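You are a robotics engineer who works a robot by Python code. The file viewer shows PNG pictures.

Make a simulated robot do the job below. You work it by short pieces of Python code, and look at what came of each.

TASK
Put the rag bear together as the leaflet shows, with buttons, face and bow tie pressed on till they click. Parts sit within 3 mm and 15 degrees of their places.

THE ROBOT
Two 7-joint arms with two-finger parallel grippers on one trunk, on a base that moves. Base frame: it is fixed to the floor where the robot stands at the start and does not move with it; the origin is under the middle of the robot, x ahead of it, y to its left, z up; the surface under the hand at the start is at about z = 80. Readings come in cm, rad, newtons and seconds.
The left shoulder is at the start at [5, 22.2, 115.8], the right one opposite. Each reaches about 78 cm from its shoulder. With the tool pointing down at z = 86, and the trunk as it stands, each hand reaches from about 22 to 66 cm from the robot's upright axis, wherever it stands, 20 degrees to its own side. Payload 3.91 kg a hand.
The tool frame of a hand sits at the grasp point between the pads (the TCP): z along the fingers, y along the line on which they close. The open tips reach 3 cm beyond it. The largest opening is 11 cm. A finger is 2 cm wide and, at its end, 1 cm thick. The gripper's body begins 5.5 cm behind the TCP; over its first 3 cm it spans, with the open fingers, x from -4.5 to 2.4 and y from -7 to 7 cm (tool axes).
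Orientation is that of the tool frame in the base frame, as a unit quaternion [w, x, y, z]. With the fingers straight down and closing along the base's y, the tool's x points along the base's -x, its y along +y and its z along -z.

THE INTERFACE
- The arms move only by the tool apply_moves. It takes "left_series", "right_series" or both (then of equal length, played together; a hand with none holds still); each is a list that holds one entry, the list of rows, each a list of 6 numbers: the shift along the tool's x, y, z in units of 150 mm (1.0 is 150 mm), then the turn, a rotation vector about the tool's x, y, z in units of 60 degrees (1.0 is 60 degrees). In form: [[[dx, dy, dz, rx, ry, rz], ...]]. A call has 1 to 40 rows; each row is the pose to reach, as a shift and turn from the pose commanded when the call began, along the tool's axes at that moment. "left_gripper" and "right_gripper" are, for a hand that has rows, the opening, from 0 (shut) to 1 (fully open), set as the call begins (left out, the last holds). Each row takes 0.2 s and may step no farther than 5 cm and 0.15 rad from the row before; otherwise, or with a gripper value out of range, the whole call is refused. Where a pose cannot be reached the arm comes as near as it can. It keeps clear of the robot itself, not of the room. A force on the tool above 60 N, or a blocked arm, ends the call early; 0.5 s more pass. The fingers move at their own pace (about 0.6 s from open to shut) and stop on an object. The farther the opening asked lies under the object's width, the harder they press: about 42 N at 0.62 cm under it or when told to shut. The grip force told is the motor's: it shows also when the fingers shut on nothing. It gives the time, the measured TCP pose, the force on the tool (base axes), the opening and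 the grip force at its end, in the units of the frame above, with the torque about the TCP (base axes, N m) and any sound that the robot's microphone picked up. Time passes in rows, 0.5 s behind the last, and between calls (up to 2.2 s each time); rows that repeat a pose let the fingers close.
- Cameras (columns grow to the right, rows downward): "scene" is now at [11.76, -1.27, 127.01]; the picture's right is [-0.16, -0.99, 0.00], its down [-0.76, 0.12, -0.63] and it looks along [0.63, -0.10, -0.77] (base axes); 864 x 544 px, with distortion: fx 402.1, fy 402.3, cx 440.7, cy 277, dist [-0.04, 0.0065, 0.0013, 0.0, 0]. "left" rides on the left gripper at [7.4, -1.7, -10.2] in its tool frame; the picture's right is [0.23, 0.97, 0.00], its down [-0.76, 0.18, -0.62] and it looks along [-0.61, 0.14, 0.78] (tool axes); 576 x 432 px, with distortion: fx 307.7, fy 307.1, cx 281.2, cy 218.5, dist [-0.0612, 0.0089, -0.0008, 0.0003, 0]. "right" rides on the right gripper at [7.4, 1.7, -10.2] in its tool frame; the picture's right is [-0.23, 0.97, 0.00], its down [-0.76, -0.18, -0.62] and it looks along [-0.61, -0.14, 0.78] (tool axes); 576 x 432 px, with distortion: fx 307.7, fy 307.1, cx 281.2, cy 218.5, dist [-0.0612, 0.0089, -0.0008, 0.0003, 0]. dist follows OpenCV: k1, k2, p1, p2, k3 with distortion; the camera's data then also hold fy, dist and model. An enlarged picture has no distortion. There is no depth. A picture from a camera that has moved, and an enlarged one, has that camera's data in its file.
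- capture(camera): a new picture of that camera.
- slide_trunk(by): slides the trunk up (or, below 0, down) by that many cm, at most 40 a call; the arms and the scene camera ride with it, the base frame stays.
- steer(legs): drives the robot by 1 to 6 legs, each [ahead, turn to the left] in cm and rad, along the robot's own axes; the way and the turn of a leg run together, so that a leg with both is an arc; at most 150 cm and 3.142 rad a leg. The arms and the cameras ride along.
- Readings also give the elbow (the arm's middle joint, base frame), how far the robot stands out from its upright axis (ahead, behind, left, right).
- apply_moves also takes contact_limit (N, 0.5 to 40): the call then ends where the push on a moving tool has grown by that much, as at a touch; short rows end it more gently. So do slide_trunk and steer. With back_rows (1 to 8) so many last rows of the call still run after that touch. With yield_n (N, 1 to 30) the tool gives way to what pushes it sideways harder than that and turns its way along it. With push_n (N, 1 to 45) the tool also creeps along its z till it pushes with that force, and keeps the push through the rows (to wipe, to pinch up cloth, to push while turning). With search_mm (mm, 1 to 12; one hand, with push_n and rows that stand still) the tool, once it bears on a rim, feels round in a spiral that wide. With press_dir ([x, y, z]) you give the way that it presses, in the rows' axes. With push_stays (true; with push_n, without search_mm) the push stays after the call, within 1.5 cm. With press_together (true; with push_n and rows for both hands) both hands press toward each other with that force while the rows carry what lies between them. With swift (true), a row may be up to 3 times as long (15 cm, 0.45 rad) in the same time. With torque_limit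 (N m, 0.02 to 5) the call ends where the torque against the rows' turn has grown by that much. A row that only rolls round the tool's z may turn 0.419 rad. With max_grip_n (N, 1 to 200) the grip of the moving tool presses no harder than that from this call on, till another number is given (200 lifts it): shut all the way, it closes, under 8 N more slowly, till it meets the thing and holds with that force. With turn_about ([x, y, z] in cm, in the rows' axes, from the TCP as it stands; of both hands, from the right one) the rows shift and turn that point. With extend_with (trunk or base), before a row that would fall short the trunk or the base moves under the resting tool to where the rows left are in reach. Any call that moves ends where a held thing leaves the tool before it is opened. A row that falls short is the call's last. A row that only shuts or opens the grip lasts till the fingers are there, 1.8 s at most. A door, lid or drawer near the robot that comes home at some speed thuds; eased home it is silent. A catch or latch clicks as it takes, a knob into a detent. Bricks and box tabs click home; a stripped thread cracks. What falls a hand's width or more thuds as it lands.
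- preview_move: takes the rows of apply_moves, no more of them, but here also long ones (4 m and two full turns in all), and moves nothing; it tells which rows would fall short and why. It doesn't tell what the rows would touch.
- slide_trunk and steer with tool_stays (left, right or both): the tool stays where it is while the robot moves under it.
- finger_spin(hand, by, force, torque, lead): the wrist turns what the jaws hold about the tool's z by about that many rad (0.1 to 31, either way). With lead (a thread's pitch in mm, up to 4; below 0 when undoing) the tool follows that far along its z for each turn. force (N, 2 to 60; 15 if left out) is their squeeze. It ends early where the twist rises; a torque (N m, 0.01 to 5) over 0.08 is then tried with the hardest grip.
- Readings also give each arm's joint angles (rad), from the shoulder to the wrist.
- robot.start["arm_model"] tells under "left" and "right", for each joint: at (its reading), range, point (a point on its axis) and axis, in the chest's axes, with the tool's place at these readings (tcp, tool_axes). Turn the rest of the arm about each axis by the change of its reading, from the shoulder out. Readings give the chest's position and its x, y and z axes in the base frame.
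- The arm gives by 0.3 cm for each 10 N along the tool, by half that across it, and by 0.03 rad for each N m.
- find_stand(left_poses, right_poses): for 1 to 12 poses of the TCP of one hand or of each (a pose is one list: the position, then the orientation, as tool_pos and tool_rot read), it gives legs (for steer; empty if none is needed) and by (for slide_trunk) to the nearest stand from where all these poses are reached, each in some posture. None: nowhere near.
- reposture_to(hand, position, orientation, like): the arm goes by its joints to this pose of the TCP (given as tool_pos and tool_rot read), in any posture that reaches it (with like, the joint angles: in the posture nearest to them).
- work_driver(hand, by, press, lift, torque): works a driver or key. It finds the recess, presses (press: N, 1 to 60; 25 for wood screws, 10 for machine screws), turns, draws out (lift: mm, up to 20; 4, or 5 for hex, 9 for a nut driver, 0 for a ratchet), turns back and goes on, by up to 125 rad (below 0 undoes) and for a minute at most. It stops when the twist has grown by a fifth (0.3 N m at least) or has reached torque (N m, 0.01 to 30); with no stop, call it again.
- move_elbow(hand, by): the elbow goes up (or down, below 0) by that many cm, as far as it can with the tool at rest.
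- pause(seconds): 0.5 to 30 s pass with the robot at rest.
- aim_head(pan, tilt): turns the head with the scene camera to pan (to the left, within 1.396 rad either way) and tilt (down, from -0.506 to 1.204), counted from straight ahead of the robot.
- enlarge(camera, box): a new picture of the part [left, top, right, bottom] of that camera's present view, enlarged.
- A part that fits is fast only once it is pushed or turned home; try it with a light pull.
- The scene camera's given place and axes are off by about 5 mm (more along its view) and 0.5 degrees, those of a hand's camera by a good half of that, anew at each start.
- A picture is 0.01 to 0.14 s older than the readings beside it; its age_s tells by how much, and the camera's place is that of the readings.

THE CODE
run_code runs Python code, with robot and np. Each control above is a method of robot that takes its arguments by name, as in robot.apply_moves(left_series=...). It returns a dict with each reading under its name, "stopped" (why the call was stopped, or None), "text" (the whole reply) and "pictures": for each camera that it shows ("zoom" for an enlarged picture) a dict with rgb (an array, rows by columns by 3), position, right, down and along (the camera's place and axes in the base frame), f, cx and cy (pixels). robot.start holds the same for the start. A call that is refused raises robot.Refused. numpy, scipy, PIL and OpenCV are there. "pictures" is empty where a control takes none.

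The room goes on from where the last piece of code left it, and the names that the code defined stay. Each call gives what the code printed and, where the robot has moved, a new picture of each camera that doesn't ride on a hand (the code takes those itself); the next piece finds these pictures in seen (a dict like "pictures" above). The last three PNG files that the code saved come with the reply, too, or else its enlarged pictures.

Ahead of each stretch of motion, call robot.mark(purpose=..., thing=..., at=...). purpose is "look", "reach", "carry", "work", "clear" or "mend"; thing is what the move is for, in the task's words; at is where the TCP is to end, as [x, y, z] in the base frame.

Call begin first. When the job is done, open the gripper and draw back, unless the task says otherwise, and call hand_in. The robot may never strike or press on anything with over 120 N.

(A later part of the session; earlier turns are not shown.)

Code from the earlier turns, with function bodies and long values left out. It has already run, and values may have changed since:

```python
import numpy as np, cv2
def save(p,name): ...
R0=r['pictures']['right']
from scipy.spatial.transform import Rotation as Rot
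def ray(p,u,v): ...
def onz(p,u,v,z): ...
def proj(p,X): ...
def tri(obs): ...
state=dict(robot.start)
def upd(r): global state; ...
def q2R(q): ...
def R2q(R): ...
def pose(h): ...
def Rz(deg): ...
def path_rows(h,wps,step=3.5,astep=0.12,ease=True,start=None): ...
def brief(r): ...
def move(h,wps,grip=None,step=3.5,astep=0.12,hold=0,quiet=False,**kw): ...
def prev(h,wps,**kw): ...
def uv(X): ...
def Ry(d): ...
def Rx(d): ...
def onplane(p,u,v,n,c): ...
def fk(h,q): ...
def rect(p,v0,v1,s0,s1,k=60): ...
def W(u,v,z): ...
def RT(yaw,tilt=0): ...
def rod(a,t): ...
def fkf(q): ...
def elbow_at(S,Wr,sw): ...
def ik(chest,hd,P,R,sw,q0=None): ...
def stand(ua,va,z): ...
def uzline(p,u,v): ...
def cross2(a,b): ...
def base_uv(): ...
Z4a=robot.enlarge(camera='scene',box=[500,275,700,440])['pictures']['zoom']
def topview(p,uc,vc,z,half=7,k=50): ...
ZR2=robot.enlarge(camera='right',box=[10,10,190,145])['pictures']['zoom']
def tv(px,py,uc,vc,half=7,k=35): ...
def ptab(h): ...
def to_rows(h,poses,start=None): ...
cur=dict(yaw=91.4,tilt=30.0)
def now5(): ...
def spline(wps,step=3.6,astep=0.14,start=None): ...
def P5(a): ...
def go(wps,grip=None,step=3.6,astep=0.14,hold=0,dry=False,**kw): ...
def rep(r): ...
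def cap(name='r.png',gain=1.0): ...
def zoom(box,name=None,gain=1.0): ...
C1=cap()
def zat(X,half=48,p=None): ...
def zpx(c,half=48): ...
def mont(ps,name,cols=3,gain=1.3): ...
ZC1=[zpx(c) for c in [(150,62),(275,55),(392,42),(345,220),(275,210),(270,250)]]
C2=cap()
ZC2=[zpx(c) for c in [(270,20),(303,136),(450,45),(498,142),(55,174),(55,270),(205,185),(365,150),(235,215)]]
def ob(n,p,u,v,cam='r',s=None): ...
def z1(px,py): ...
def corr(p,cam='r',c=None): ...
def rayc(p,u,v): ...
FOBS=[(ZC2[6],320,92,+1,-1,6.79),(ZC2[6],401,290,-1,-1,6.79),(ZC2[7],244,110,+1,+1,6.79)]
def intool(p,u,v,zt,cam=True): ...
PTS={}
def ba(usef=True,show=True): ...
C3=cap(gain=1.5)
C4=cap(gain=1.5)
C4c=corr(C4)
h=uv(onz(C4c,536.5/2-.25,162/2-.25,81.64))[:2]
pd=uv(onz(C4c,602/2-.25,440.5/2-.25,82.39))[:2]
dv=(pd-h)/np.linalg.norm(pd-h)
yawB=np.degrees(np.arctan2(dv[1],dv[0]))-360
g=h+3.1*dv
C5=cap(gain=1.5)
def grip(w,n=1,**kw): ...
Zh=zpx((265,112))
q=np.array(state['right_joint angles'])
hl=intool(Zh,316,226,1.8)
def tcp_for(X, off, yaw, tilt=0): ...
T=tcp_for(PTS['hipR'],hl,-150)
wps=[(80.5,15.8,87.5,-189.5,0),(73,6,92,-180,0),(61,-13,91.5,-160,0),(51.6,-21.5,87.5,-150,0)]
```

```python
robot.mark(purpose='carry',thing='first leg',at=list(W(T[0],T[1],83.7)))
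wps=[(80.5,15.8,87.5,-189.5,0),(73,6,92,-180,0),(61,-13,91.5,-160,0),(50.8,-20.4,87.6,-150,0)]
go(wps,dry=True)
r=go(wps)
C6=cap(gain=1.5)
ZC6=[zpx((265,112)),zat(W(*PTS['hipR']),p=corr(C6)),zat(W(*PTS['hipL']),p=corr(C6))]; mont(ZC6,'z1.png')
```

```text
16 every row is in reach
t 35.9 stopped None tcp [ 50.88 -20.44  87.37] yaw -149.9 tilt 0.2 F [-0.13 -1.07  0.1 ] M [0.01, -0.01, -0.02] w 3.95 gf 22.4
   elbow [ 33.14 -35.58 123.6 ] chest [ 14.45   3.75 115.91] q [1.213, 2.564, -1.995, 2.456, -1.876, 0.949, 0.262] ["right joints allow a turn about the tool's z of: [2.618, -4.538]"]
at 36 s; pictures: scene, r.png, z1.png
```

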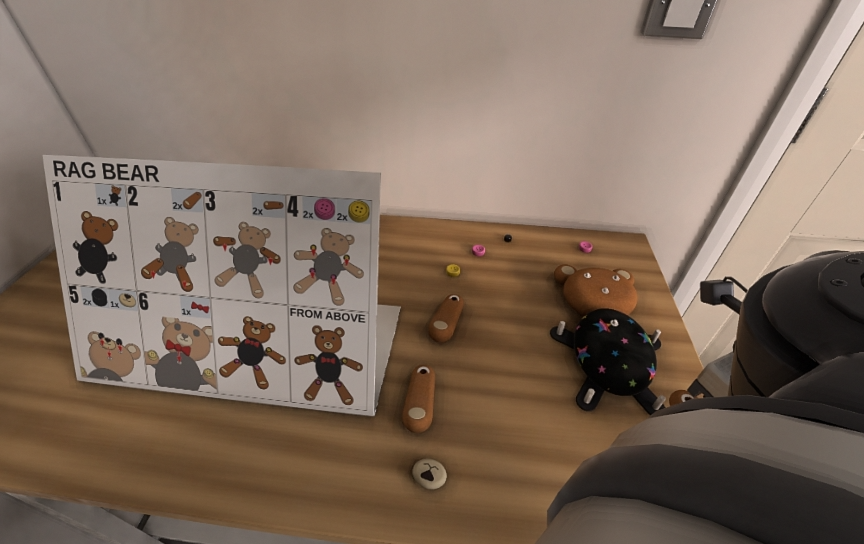

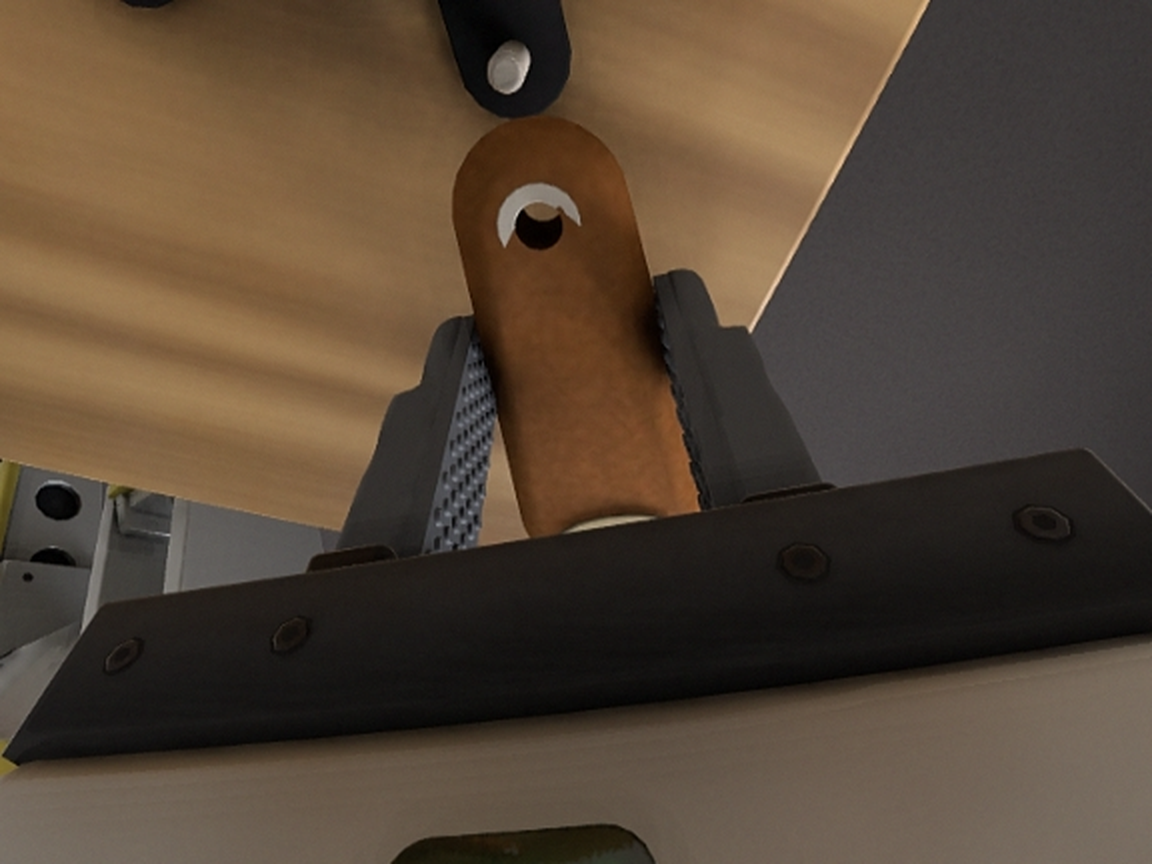

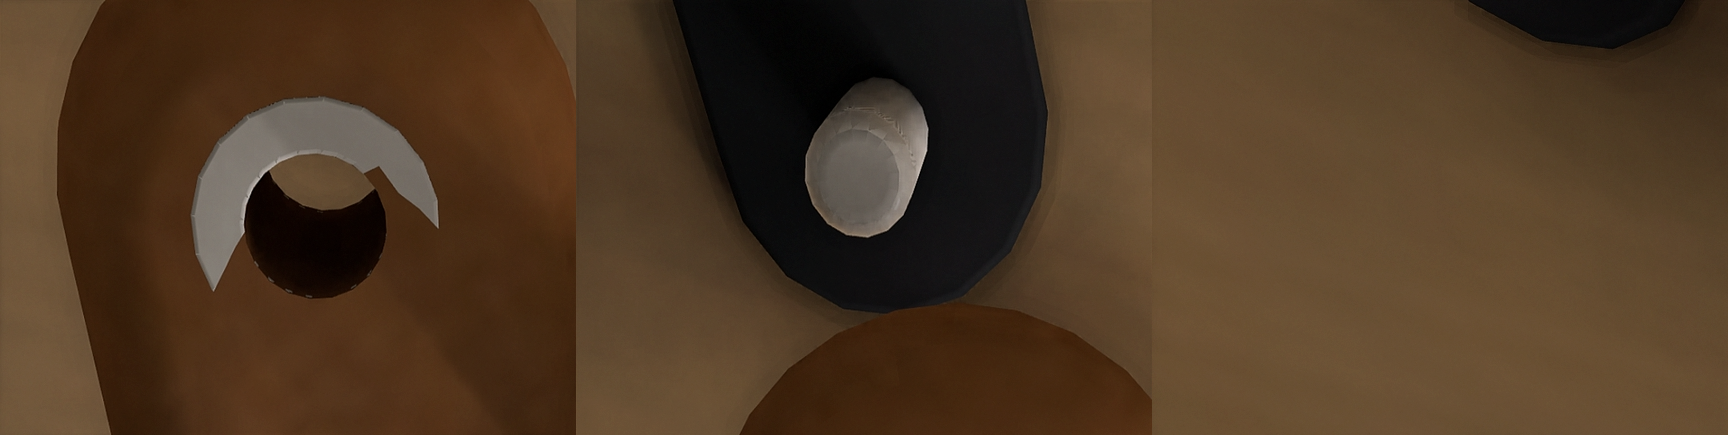

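```python
ob('hipR',ZC6[1],282,179); ba()
print(intool(ZC6[0],316,226,1.8),intool(ZC6[0],327,146,3.4))
print(uv(onz(corr(ZC6[1]),282,179,82.5)),'base of peg',uv(onz(corr(ZC6[1]),305,128,80.35)))
for a,b in [((246,226),(386,226))]: print('hole dia',np.linalg.norm(intool(ZC6[0],*a,1.8)-intool(ZC6[0],*b,1.8)))
print('peg dia',np.linalg.norm(onz(ZC6[1],230,175,82.3)-onz(ZC6[1],340,180,82.3)))
```

```text
r [-0.21  0.1   0.48] [ 0.13  0.13 -0.17] s [0.27 0.01 0.02] [-0.08  0.19 -0.14] finger [0.97 2.98]
[('hipR', 'r', 0.09), ('yel2', 'r', 0.13), ('yel2', 'r', 0.1)]
armA_h [56.45 13.28 81.41]
armB_h [70.5  10.27 81.6 ]
eyeL [ 76.04 -11.06  84.32]
eyeR [ 76.05 -15.72  84.3 ]
hipR [ 55.56 -17.73  82.59]
legB_h [86.96 19.75 81.59]
legB_p [79.32 22.27 82.35]
muzS [ 72.85 -13.4   84.27]
shL [66.65 -6.31 82.46]
shR [ 66.62 -20.44  82.39]
tieS [ 66.02 -13.43  84.42]
yel1 [78.66 11.15 80.62]
yel2 [87.68 42.15 80.62]
[3.13 0.26 1.8 ] [3.13 0.29 3.4 ]
[ 55.56 -17.73  82.5 ] base of peg [ 55.65 -17.73  80.35]
hole dia 0.8926617343316559
peg dia 0.8229015585202066
at 36 s; pictures: none, as the robot has not moved
```

```python
hl=np.array([3.13,0.28,3.42]); peg=np.array([55.57,-17.73,82.5])
T=tcp_for(peg+[0,0,0.4],hl,-150); print(T)
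r=go([(T[0]-0.4,T[1]-0.25,T[2]+0.6,-150,0),(T[0],T[1],T[2],-150,0)],step=1.0)
def toolpt(off):
    p,R=pose('right'); return uv(p+R.apply(off))
print('hole',toolpt(hl))
Za=zpx((265,112)); mont([Za],'z1.png',cols=1,gain=1.6); print(proj(corr(Za),W(*peg)))
```

```text
[ 52.72 -19.05  86.32]
t 37.0 stopped None tcp [ 52.62 -19.1   86.58] yaw -150.1 tilt 0.2 F [-0.42  0.41  0.2 ] M [0.0, -0.01, 0.01] w 3.95 gf 22.5
   elbow [ 37.76 -35.26 124.09] chest [ 14.45   3.76 115.93] q [1.131, 2.421, -1.957, 2.424, -1.89, 0.88, 0.391] ["right joints allow a turn about the tool's z of: [2.618, -4.712]"]
hole [ 55.46 -17.78  83.15]
[[351.03 109.55]]
at 37 s; pictures: scene, z1.png
```

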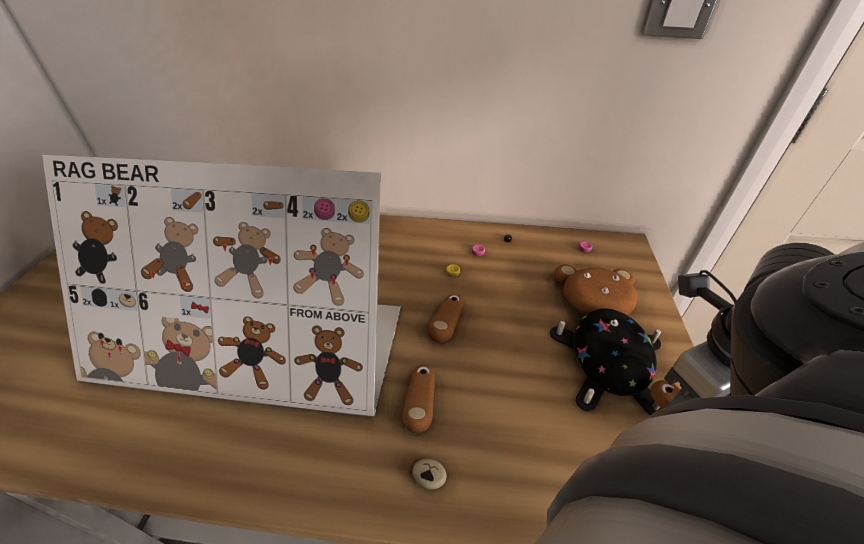

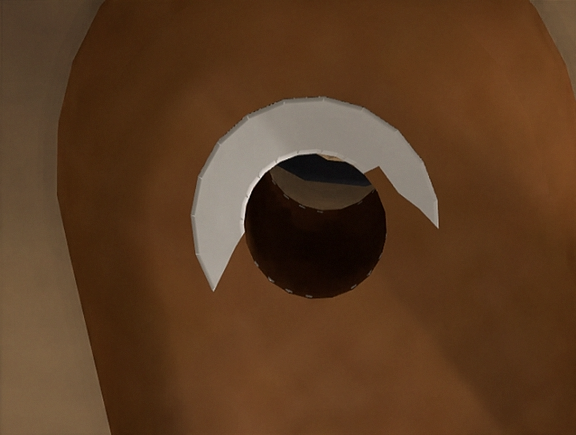

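```python
r=go([(T[0],T[1],86.0,-150,0),(T[0],T[1],83.45,-150,0)],step=0.5,contact_limit=3)
print('hole',toolpt(hl))
C7=cap(gain=1.5)
```

```text
t 38.0 stopped stopped in row 3 (right hand): the force on the tool changed by as much as was asked; the commanded pose now lies on the row's line, as far along as the tool got tcp [ 52.68 -19.01  86.19] yaw -150.1 tilt 0.2 F [ 0.32 -0.43 -1.1 ] M [-0.01, 0.0, -0.01] w 3.95 gf 22.4
   elbow [ 38.28 -35.38 124.18] chest [ 14.44   3.76 115.92] q [1.133, 2.412, -1.969, 2.419, -1.901, 0.873, 0.398] ["right joints allow a turn about the tool's z of: [2.618, -4.712]", "stopped in row 3 (right hand): the force on the tool changed by as much as was asked; the commanded pose now lies on the row's line, as far along as the tool got"]
hole [ 55.52 -17.69  82.76]
at 38 s; pictures: scene, r.png
```

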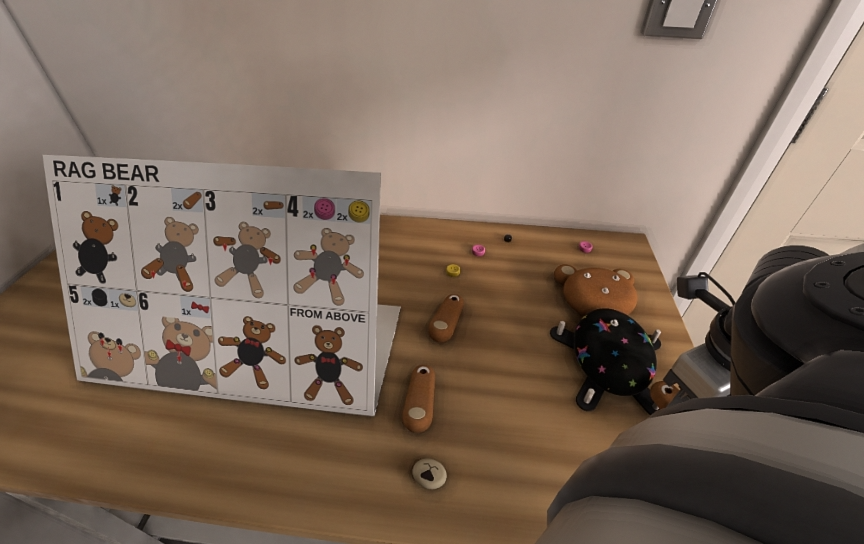

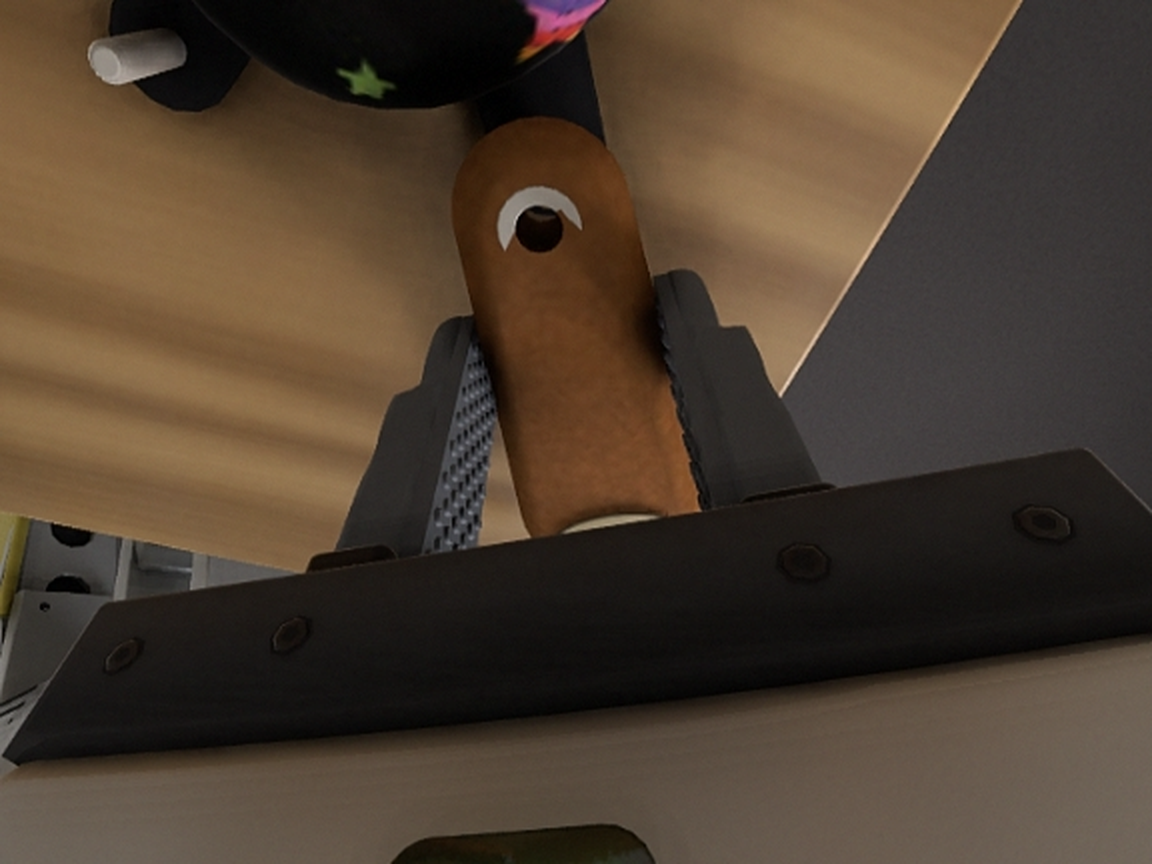

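```python
Zb=zoom([245,90,293,126]); Zc=zpx((265,112)); Zd=zpx((60,36))
mont([Zb,Zc,Zd],'z1.png',gain=2.2); print(proj(corr(Zb),W(*peg)),proj(corr(Zc),W(*peg)))
```

```text
[[396.2   47.08]] [[366.17 110.07]]
at 38 s; pictures: z1.png
```

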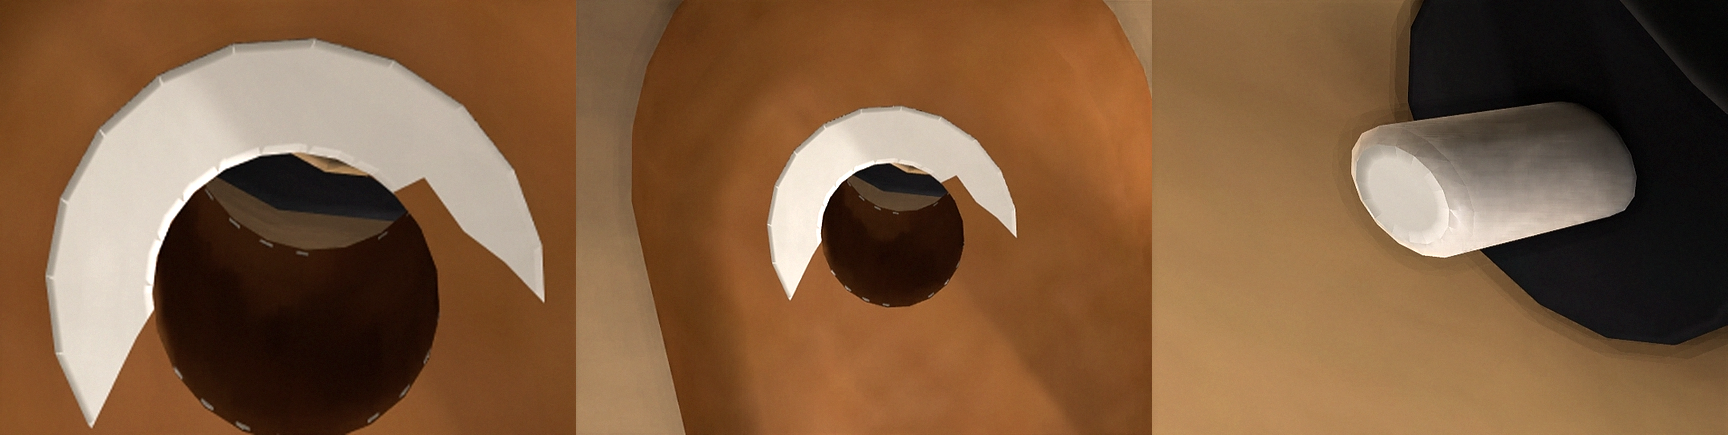

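```python
def camM(p):
    M=np.c_[p['right'],p['down'],p['along']]; u_,s_,vt=np.linalg.svd(M); return Rot.from_matrix(u_@vt)
p0,Rr0=np.array(robot.start['right_tool_pos']),q2R(robot.start['right_tool_rot'])
print('start',Rr0.inv().apply(R0['position']-p0),(Rr0.inv()*camM(R0)).as_matrix().T.round(4).tolist())
for n,p in dict(C1=C1,ZC1=ZC1[5],C2=C2,C3=C3,C4=C4,C5=C5,Zh=Zh,C6=C6,ZC6=ZC6[0],Za=Za,C7=C7,Zb=Zb).items():
    t,R=p['tool']; print(n,R.inv().apply(p['position']-t),np.degrees(((R.inv()*camM(p))*(Rr0.inv()*camM(R0)).inv()).as_rotvec()),p['age_s'])
print(robot.capture(camera='right').keys())
```

```text
start [  7.44   1.82 -10.11] [[-0.2259, 0.9742, -0.0005], [-0.7617, -0.1769, -0.6233], [-0.6073, -0.1404, 0.782]]
C1 [  7.31   1.58 -10.06] [ 0.07 -0.05  0.08] 0.068
ZC1 [  7.31   1.58 -10.06] [ 0.07 -0.05  0.08] 0.068
C2 [  7.23   1.64 -10.1 ] [-0.08 -0.03  0.18] 0.08
C3 [  7.14   1.74 -10.15] [ 0.06 -0.04 -0.05] 0.093
C4 [  7.17   1.73 -10.1 ] [0.22 0.01 0.03] 0.074
C5 [  7.42   1.73 -10.09] [ 0.   -0.04  0.08] 0.071
Zh [  7.42   1.73 -10.09] [-0.   -0.05  0.06] 0.07
C6 [  7.26   1.88 -10.03] [0.02 0.13 0.09] 0.081
ZC6 [  7.26   1.88 -10.03] [0.02 0.13 0.09] 0.081
Za [  7.37   1.7  -10.07] [-0.05  0.15  0.07] 0.079
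C7 [  7.23   1.64 -10.1 ] [ 0.1   0.05 -0.  ] 0.068
Zb [  7.23   1.64 -10.1 ] [ 0.1   0.05 -0.  ] 0.068
dict_keys(['stopped', 'text', 'taken', 'pictures'])
at 38 s; pictures: none, as the robot has not moved
```

```python
RC=Rot.from_rotvec(np.radians([0.04,0.02,0.06]))*(Rr0.inv()*camM(R0)); TC=np.array([7.42,1.73,-10.11])
def cam2tool(p):
    R=camM(p)*RC.inv(); return np.array(p['position'])-R.apply(TC),R
def intool(p,u,v,zt,cam=True):
    q=corr(p) if cam else p; o,d=ray(q,u,v); t,R=cam2tool(p); o=R.inv().apply(o-t); d=R.inv().apply(d); return o+d*(zt-o[2])/d[2]
for f_ in FOBS: f_[0]['tool']=cam2tool(f_[0])
_pose_state=lambda h:(np.array(state[h+'_tool_pos'],float), q2R(state[h+'_tool_rot']))
_live={}
def pose(h):
    if h!='right': return _pose_state(h)
    if _live.get('t')!=state['time_s']:
        _live['p']=cam2tool(robot.capture(camera='right')['pictures']['right']); _live['t']=state['time_s']
    return _live['p']
ob('hipL',Zd,1402-1152,194)
ba()
print('hole top',intool(ZC6[0],316,226,1.8),intool(Zh,316,226,1.8),'bottom',intool(ZC6[0],327,146,3.4),'now',intool(Zc,327,149,3.35))
peg=uv(onz(corr(ZC6[1]),282,179,82.5)); print('peg',peg,ptab('right'),'hole now',toolpt(intool(Zc,327,149,3.35)))
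```

```text
r [-0.2   0.24  0.35] [ 0.1   0.17 -0.25] s [ 0.22 -0.09  0.23] [-0.02  0.21 -0.46] finger [0.99 3.01]
[('yel2', 'r', 0.17), ('yel2', 'r', 0.12)]
armA_h [56.5  13.22 81.74]
armB_h [70.51 10.26 81.82]
eyeL [ 76.04 -10.89  84.77]
eyeR [ 76.06 -15.5   84.76]
hipL [55.44 -8.75 82.96]
hipR [ 55.55 -17.75  82.84]
legB_h [86.93 19.76 81.81]
legB_p [79.28 22.27 82.56]
muzS [ 72.87 -13.22  84.72]
shL [66.7  -6.21 82.88]
shR [ 66.71 -20.22  82.87]
tieS [ 66.1  -13.27  84.86]
yel1 [78.65 11.14 80.82]
yel2 [87.61 42.1  80.9 ]
hole top [3.13 0.08 1.8 ] [3.13 0.08 1.8 ] bottom [3.14 0.11 3.4 ] now [3.14 0.11 3.35]
peg [ 55.5  -17.74  82.5 ] (array([ 52.47, -19.03,  86.17]), np.float64(-150.0), np.float64(0.2)) hole now [ 55.23 -17.55  82.82]
at 38 s; pictures: none, as the robot has not moved
```

```python
hl=np.array([3.19,0.10,3.25]); peg=np.array([55.54,-17.75,82.87])
T=tcp_for(peg+[0,0,0.25],hl,-150); print(T)
r=go([(T[0],T[1],T[2],-150,0)],step=0.5,hold=1)
print('end reading',uv(np.array(state['right_tool_pos'])),'hole',toolpt(hl))
Zb=zoom([245,90,293,126]); mont([Zb],'z1.png',cols=1,gain=2.2); print(proj(corr(Zb),W(*peg)))
```

```text
[ 52.73 -19.26  86.37]
t 38.6 stopped None tcp [ 52.88 -19.31  86.5 ] yaw -150.0 tilt 0.5 F [ 0.01 -0.41 -0.8 ] M [-0.05, 0.01, -0.02] w 3.95 gf 22.4
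   elbow [ 38.29 -35.42 124.38] chest [ 14.46   3.75 115.93] q [1.127, 2.419, -1.957, 2.419, -1.901, 0.876, 0.394] ["right joints allow a turn about the tool's z of: [2.618, -4.712]"]
end reading [ 52.84 -19.21  86.48] hole [ 55.71 -17.82  83.27]
[[282.06 127.5 ]]
at 39 s; pictures: scene, z1.png
```

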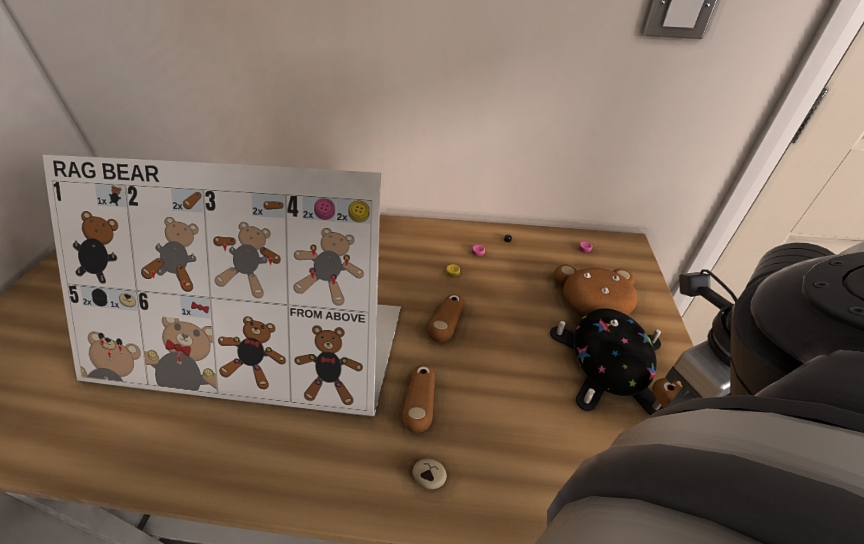

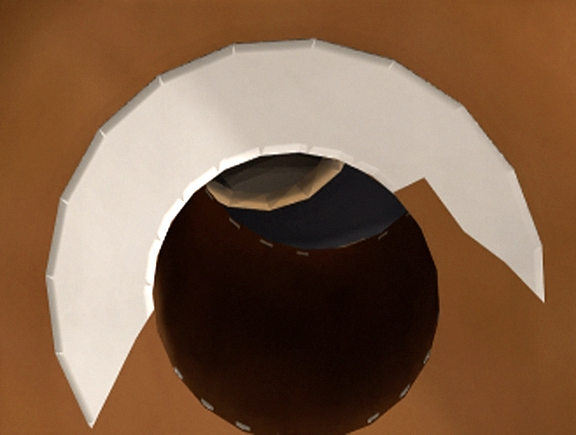

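```python
n=now5(); x,y=n[0]-0.19,n[1]+0.11
r=go([(x,y,n[2]-0.05,-150,0),(x,y,n[2]-0.3,-150,0),(x,y,83.45,-150,0)],step=0.25,contact_limit=3)
print('end reading',uv(np.array(state['right_tool_pos'])),'hole',toolpt(hl))
Zb=zpx((265,112)); mont([Zb],'z1.png',cols=1,gain=1.8); print(proj(corr(Zb),W(*peg)))
```

```text
t 40.1 stopped stopped in row 5 (right hand): the force on the tool changed by as much as was asked; the commanded pose now lies on the row's line, as far along as the tool got tcp [ 52.59 -19.19  85.94] yaw -149.9 tilt 0.2 F [-0.61 -0.06 -0.1 ] M [-0.02, -0.04, 0.02] w 3.95 gf 22.4
   elbow [ 38.34 -35.03 124.28] chest [ 14.45   3.75 115.93] q [1.129, 2.403, -1.974, 2.41, -1.902, 0.864, 0.398] ["right joints allow a turn about the tool's z of: [2.618, -4.712]", "stopped in row 5 (right hand): the force on the tool changed by as much as was asked; the commanded pose now lies on the row's line, as far along as the tool got"]
end reading [ 52.79 -19.27  86.05] hole [ 55.39 -17.67  82.68]
[[339.28 137.51]]
at 40 s; pictures: scene, z1.png
```

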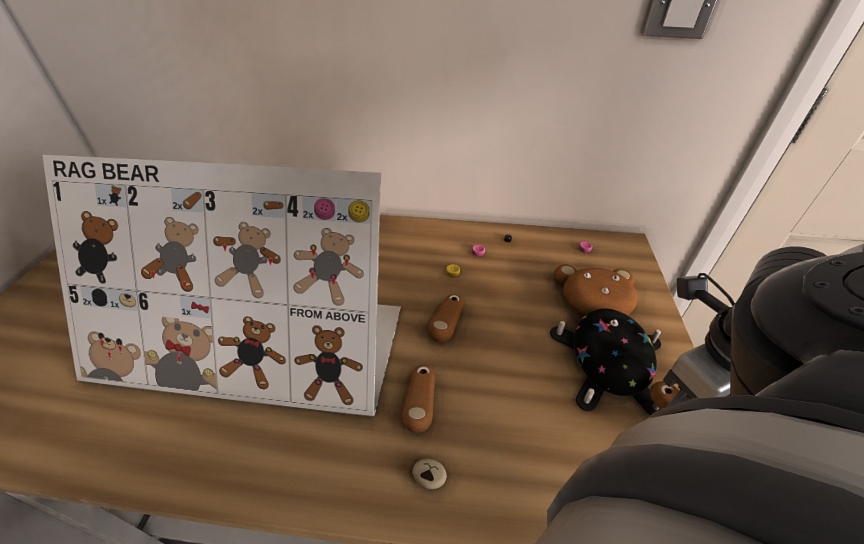

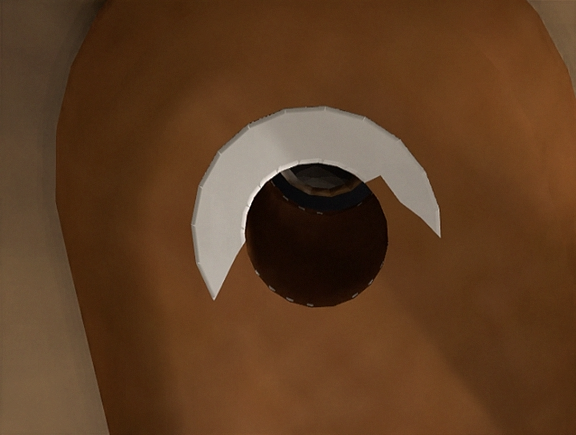

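```python
n=now5()
r=go([(n[0],n[1],83.45,n[3],0)],step=0.3,contact_limit=4.5)
print('end reading',uv(np.array(state['right_tool_pos'])),'hole',toolpt(hl))
C8=cap(gain=1.5)
```

```text
t 42.8 stopped stopped in row 10 (right hand): the force on the tool changed by as much as was asked; the commanded pose now lies on the row's line, as far along as the tool got tcp [ 52.72 -19.38  83.66] yaw -149.9 tilt 0.1 F [0.16 0.56 0.6 ] M [0.01, -0.06, -0.02] w 3.95 gf 22.7
   elbow [ 40.13 -35.09 123.23] chest [ 14.45   3.76 115.93] q [1.161, 2.339, -2.068, 2.368, -1.99, 0.82, 0.457] ["right joints allow a turn about the tool's z of: [2.618, -4.712]", "stopped in row 10 (right hand): the force on the tool changed by as much as was asked; the commanded pose now lies on the row's line, as far along as the tool got"]
end reading [ 52.77 -19.12  83.75] hole [ 55.52 -17.86  80.41]
at 43 s; pictures: scene, r.png
```

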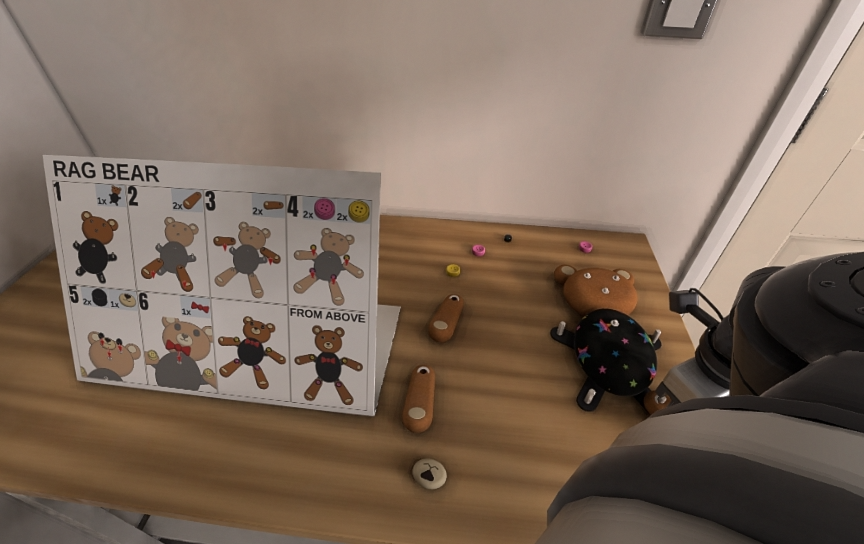

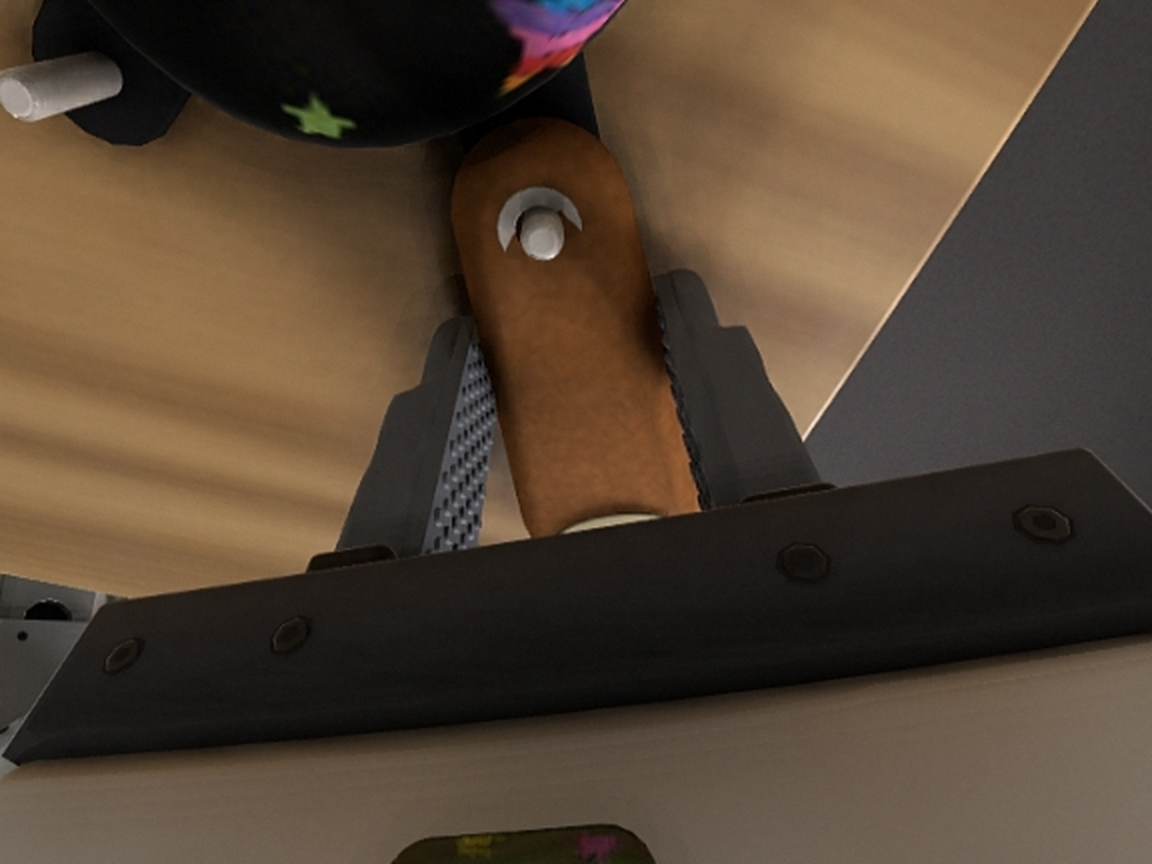

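```python
hX=uv(onz(corr(ZC2[5]),331,255,81.8)); pX=uv(onz(corr(ZR2),761/2,699*435/864,82.56)); print(hX,pX,np.linalg.norm((hX-pX)[:2]),np.degrees(np.arctan2(*(pX-hX)[1::-1])))
def segdist(a,b,c,d,n=40):
    A=a+np.linspace(0,1,n)[:,None]*(b-a); B=c+np.linspace(0,1,n*2)[:,None]*(d-c); return np.min(np.linalg.norm(A[:,None]-B[None],axis=2))
TOP=(W(65.1,18.8,106.6),W(65.3,61.7,106.6))
def check(ua,va,zc,hd,t5,sws=(0,15,30,45,60,72)):
    for sw in sws:
        ch=stand(ua,va,zc); o=ik(ch,hd-15,*P5(t5),sw)
        if o is None: print(sw,None); continue
        t,R,pts=fkf(o[0]); P=Rz(hd-15).apply(pts)+ch
        print(sw,o[0],round(o[1],2),'elbow',uv(P[3]),'fore',round(segdist(P[3],P[5],*TOP),1),'upper',round(segdist(P[1],P[3],*TOP),1))
dX=(pX-hX)[:2]/np.linalg.norm((hX-pX)[:2]); gX=hX[:2]+3.3*dX; yX=np.degrees(np.arctan2(dX[1],dX[0]))-360; print(gX,yX)
for va in (38,45):
    print(va); check(14.5,va,123.8,90,(gX[0],gX[1],83.5,yX,0))
```

```text
[79.8  52.57 81.8 ] [85.56 58.56 82.56] 8.313712100289585 46.17097854132034
[82.09 54.95] -313.8290214586797
38
0 [-1.09  1.86 -0.46  1.14 -0.    0.57  2.59] 0.0 elbow [ 65.51  50.58 125.72] fore 11.3 upper 19.1
15 [-0.8   1.74 -0.53  1.14 -0.43  0.6   2.85] 0.0 elbow [ 66.24  47.01 125.29] fore 11.5 upper 18.6
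30 [-0.02  1.64 -1.1   1.13 -0.75  0.67  3.  ] 0.01 elbow [ 66.53  43.91 124.13] fore 11.3 upper 17.5
45 [ 1.71  1.73 -2.53  1.18 -1.26  0.81 -3.  ] 0.23 elbow [ 66.3   39.83 121.68] fore 10.1 upper 15.1
60 [ 1.87  1.81 -2.57  1.2  -1.38  0.87 -3.  ] 0.24 elbow [ 65.91  37.87 120.46] fore 9.6 upper 13.9
72 [ 2.13  1.95 -2.57  1.21 -1.61  1.03 -3.  ] 0.39 elbow [ 64.75  35.34 117.05] fore 7.7 upper 10.5
45
0 [-0.59  1.76 -0.97  1.22 -0.    0.52  2.44] 0.0 elbow [ 66.24  53.22 126.57] fore 11.8 upper 19.8
15 [ 0.26  1.72 -1.6   1.22 -0.46  0.55  2.74] 0.0 elbow [ 66.45  49.32 126.11] fore 11.8 upper 19.4
30 [ 1.09  1.77 -2.2   1.22 -0.86  0.64  2.95] 0.0 elbow [ 66.21  45.64 124.74] fore 11.3 upper 18.1
45 [ 1.49  1.85 -2.41  1.2  -1.07  0.75  3.  ] 0.07 elbow [ 65.68  42.91 122.86] fore 10.7 upper 16.3
60 [ 1.77  1.95 -2.48  1.16 -1.26  0.89  3.  ] 0.35 elbow [ 64.81  40.6  120.26] fore 9.4 upper 13.7
72 [ 1.98  2.05 -2.46  1.15 -1.47  1.03  3.  ] 0.55 elbow [ 63.66  38.97 117.29] fore 7.6 upper 10.8
at 43 s; pictures: none, as the robot has not moved
```

```python
gX=hX[:2]+1.9*dX
for va in (22,30):
    print(va); check(14.5,va,123.8,90,(gX[0],gX[1],83.5,-134,0),sws=(15,30,45,60,72))
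robot.mark(purpose='clear',thing='first leg',at=list(W(59,-14,108)))
r=grip(5.4)
n=now5()
wps=[(n[0],n[1],87.2,-150,0),(56,-20,93,-148,0),(60,-16,108,-134,0)]
go(wps,dry=True)
r=go(wps)
C9=cap(gain=1.5)
```

```text
22
15 [ 1.39  1.16 -2.57  0.71 -0.56  0.87 -0.05] 0.11 elbow [ 63.63  39.26 119.88] fore 8.3 upper 13.4
30 [ 1.37  1.2  -2.47  0.73 -0.65  0.87 -0.02] 0.0 elbow [ 63.95  38.5  119.84] fore 8.4 upper 13.3
45 [ 1.16  1.25 -2.03  0.73 -0.95  0.94  0.07] 0.0 elbow [ 64.43  36.72 118.57] fore 8.1 upper 12.0
60 [ 0.86  1.27 -1.5   0.73 -1.22  1.02  0.12] 0.0 elbow [ 64.56  35.2  116.93] fore 7.4 upper 10.3
72 [ 0.63  1.25 -1.08  0.73 -1.43  1.1   0.14] 0.0 elbow [ 64.41  34.25 115.41] fore 6.5 upper 8.8
30
15 [ 1.53  1.42 -2.57  0.98 -0.83  0.81  0.01] 0.88 elbow [ 65.98  40.47 121.92] fore 10.1 upper 15.3
30 [ 1.57  1.46 -2.57  1.02 -0.9   0.79  0.04] 0.11 elbow [ 66.16  39.5  122.13] fore 10.2 upper 15.6
45 [ 0.95  1.51 -1.82  1.04 -1.07  0.83  0.11] 0.0 elbow [ 66.31  37.74 121.25] fore 9.9 upper 14.7
60 [-0.3   1.44 -0.34  1.04 -1.34  0.95  0.17] 0.0 elbow [ 66.13  35.44 118.82] fore 8.9 upper 12.3
72 [-0.41  1.34 -0.05  1.04 -1.53  1.06  0.19] 0.0 elbow [ 65.64  34.04 116.57] fore 7.7 upper 10.0
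t 43.4 stopped None tcp [ 52.71 -19.38  83.66] yaw -149.9 tilt 0.1 F [ 0.77 -0.93 -0.7 ] M [0.01, -0.03, 0.01] w 5.44 gf 0.1
   elbow [ 40.13 -35.09 123.23] chest [ 14.45   3.75 115.93] q [1.161, 2.339, -2.068, 2.368, -1.991, 0.82, 0.457] ["right joints allow a turn about the tool's z of: [2.618, -4.712]"]
9 every row is in reach
t 45.6 stopped None tcp [ 59.59 -16.   107.74] yaw -133.9 tilt 0.2 F [ 0.12 -0.07 -0.6 ] M [0.04, -0.02, 0.03] w 5.44 gf 0.1
   elbow [ 38.77 -35.19 124.19] chest [ 14.39   3.82 115.85] q [1.206, 2.396, -1.014, 2.246, -1.176, 1.635, -0.005] ["right joints allow a turn about the tool's z of: [3.142, -3.142]"]
at 46 s; pictures: scene, r.png
```

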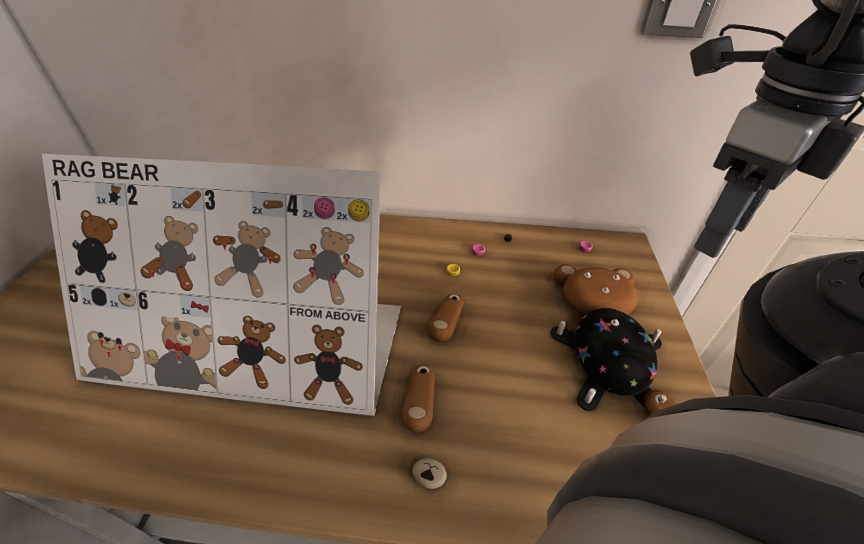

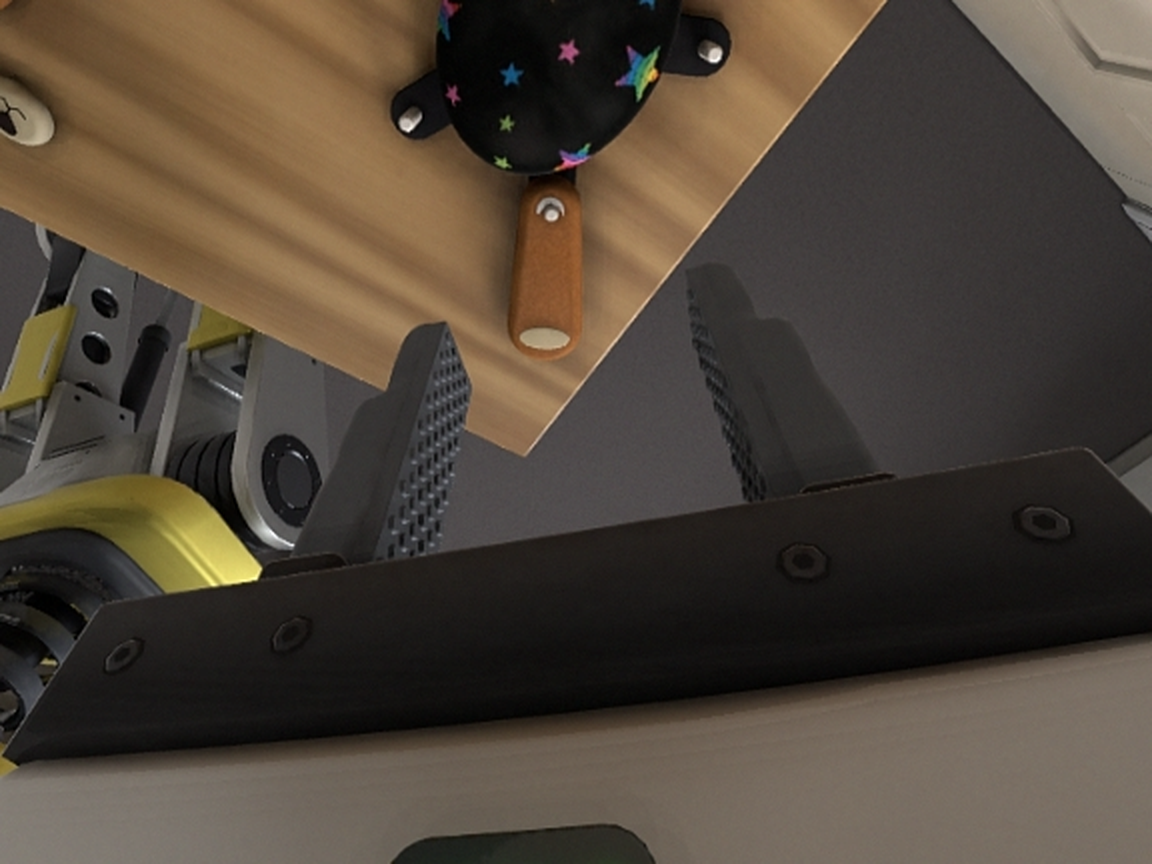

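```python
ZC9=[zpx((205,60)),zpx((276,106)),zpx((354,36)),zpx((273,169))]
robot.mark(purpose='reach',thing='second leg',at=list(W(gX[0],gX[1],83.5)))
r=upd(robot.slide_trunk(by=8)); rep(r)
r=upd(robot.steer(legs=[[0,1.309-state['robot x, y, heading'][2]],[26.5,0]])); cur['yaw']+=40.5; rep(r); print(base_uv(),state['stands out'])
C10=cap(gain=1.5)
```

```text
t 47.2 stopped None tcp [ 59.55 -15.97 115.74] yaw -134.0 tilt 0.2 F [-0.31 -0.39 -0.3 ] M [-0.01, 0.02, -0.04] w 5.44 gf 0.0
   elbow [ 38.51 -35.28 131.96] chest [ 14.28   3.93 124.2 ] q [1.229, 2.388, -1.03, 2.253, -1.19, 1.642, 0.007] []
t 51.3 stopped None tcp [ 61.03  44.81 115.72] yaw -92.9 tilt 0.2 F [ 0.32 -0.43 -1.1 ] M [-0.03, -0.01, 0.05] w 5.44 gf 0.1
   elbow [ 58.13  16.08 132.01] chest [ 14.25  29.98 124.21] q [1.227, 2.388, -1.03, 2.251, -1.19, 1.642, 0.005] []
(array([13.7, 30.1]), np.float64(90.63042895726866)) [39.6, 29.3, 56.4, 53.0]
at 51 s; pictures: scene, r.png
```

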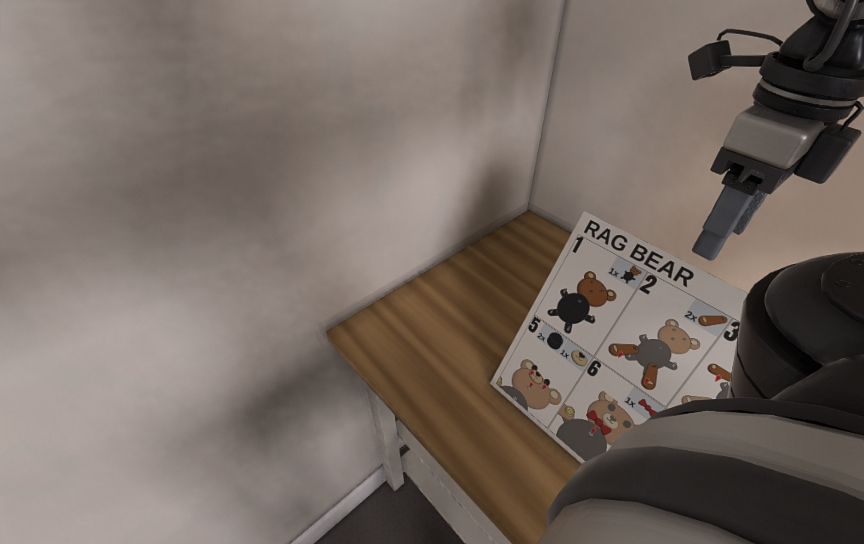

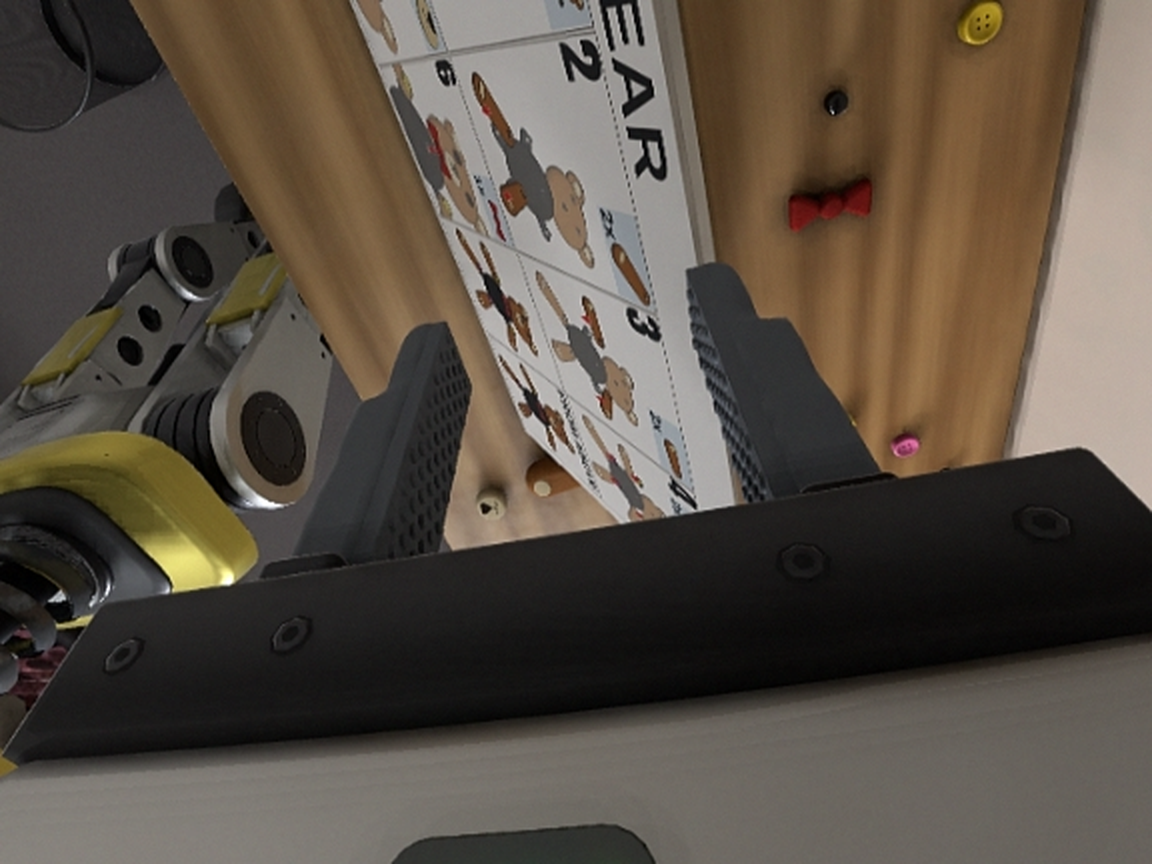

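```python
ZC10=[zpx((415,102)),zpx((418,51)),zpx((490,36))]
print('bin',uv(onz(corr(C10),20,60,30)),uv(onz(corr(C10),70,35,0)))
def armclear():
    t,R,pts=fkf(np.array(state['right_joint angles'])); ca=np.array(state['chest axes']); P=pts@ca+np.array(state['chest position'])
    print('   clear to leaflet top: fore',round(segdist(P[3],P[5],*TOP),1),'upper',round(segdist(P[1],P[3],*TOP),1),'hand',round(segdist(P[5],t@ca+np.array(state['chest position']),*TOP),1))
cur['yaw']=-92.9
wps=[(73,50,114.5,-112,0),(80,53,105,-128,0),(81.3,54.1,94,-134,0)]
go(wps,dry=True); go(wps+[(gX[0],gX[1],83.5,-134,0)],dry=True)
r=go(wps,grip=5.6/11); armclear()
C11=cap(gain=1.5)
```

```text
bin [-15.54  56.37  30.  ] [-15.41  58.86   0.  ]
12 every row is in reach
15 every row is in reach
t 54.8 stopped None tcp [81.24 54.13 93.96] yaw -133.9 tilt 0.1 F [-0.11 -0.75  0.1 ] M [0.0, -0.02, 0.0] w 5.66 gf 0.0
   elbow [ 66.09  33.28 125.98] chest [ 14.11  29.94 124.26] q [0.901, 1.723, -1.471, 1.22, -1.26, 1.082, 0.201] ["right joints allow a turn about the tool's z of: [2.793, -3.142]"]
   clear to leaflet top: fore 15.4 upper 19.3 hand 16.2
at 55 s; pictures: scene, r.png
```

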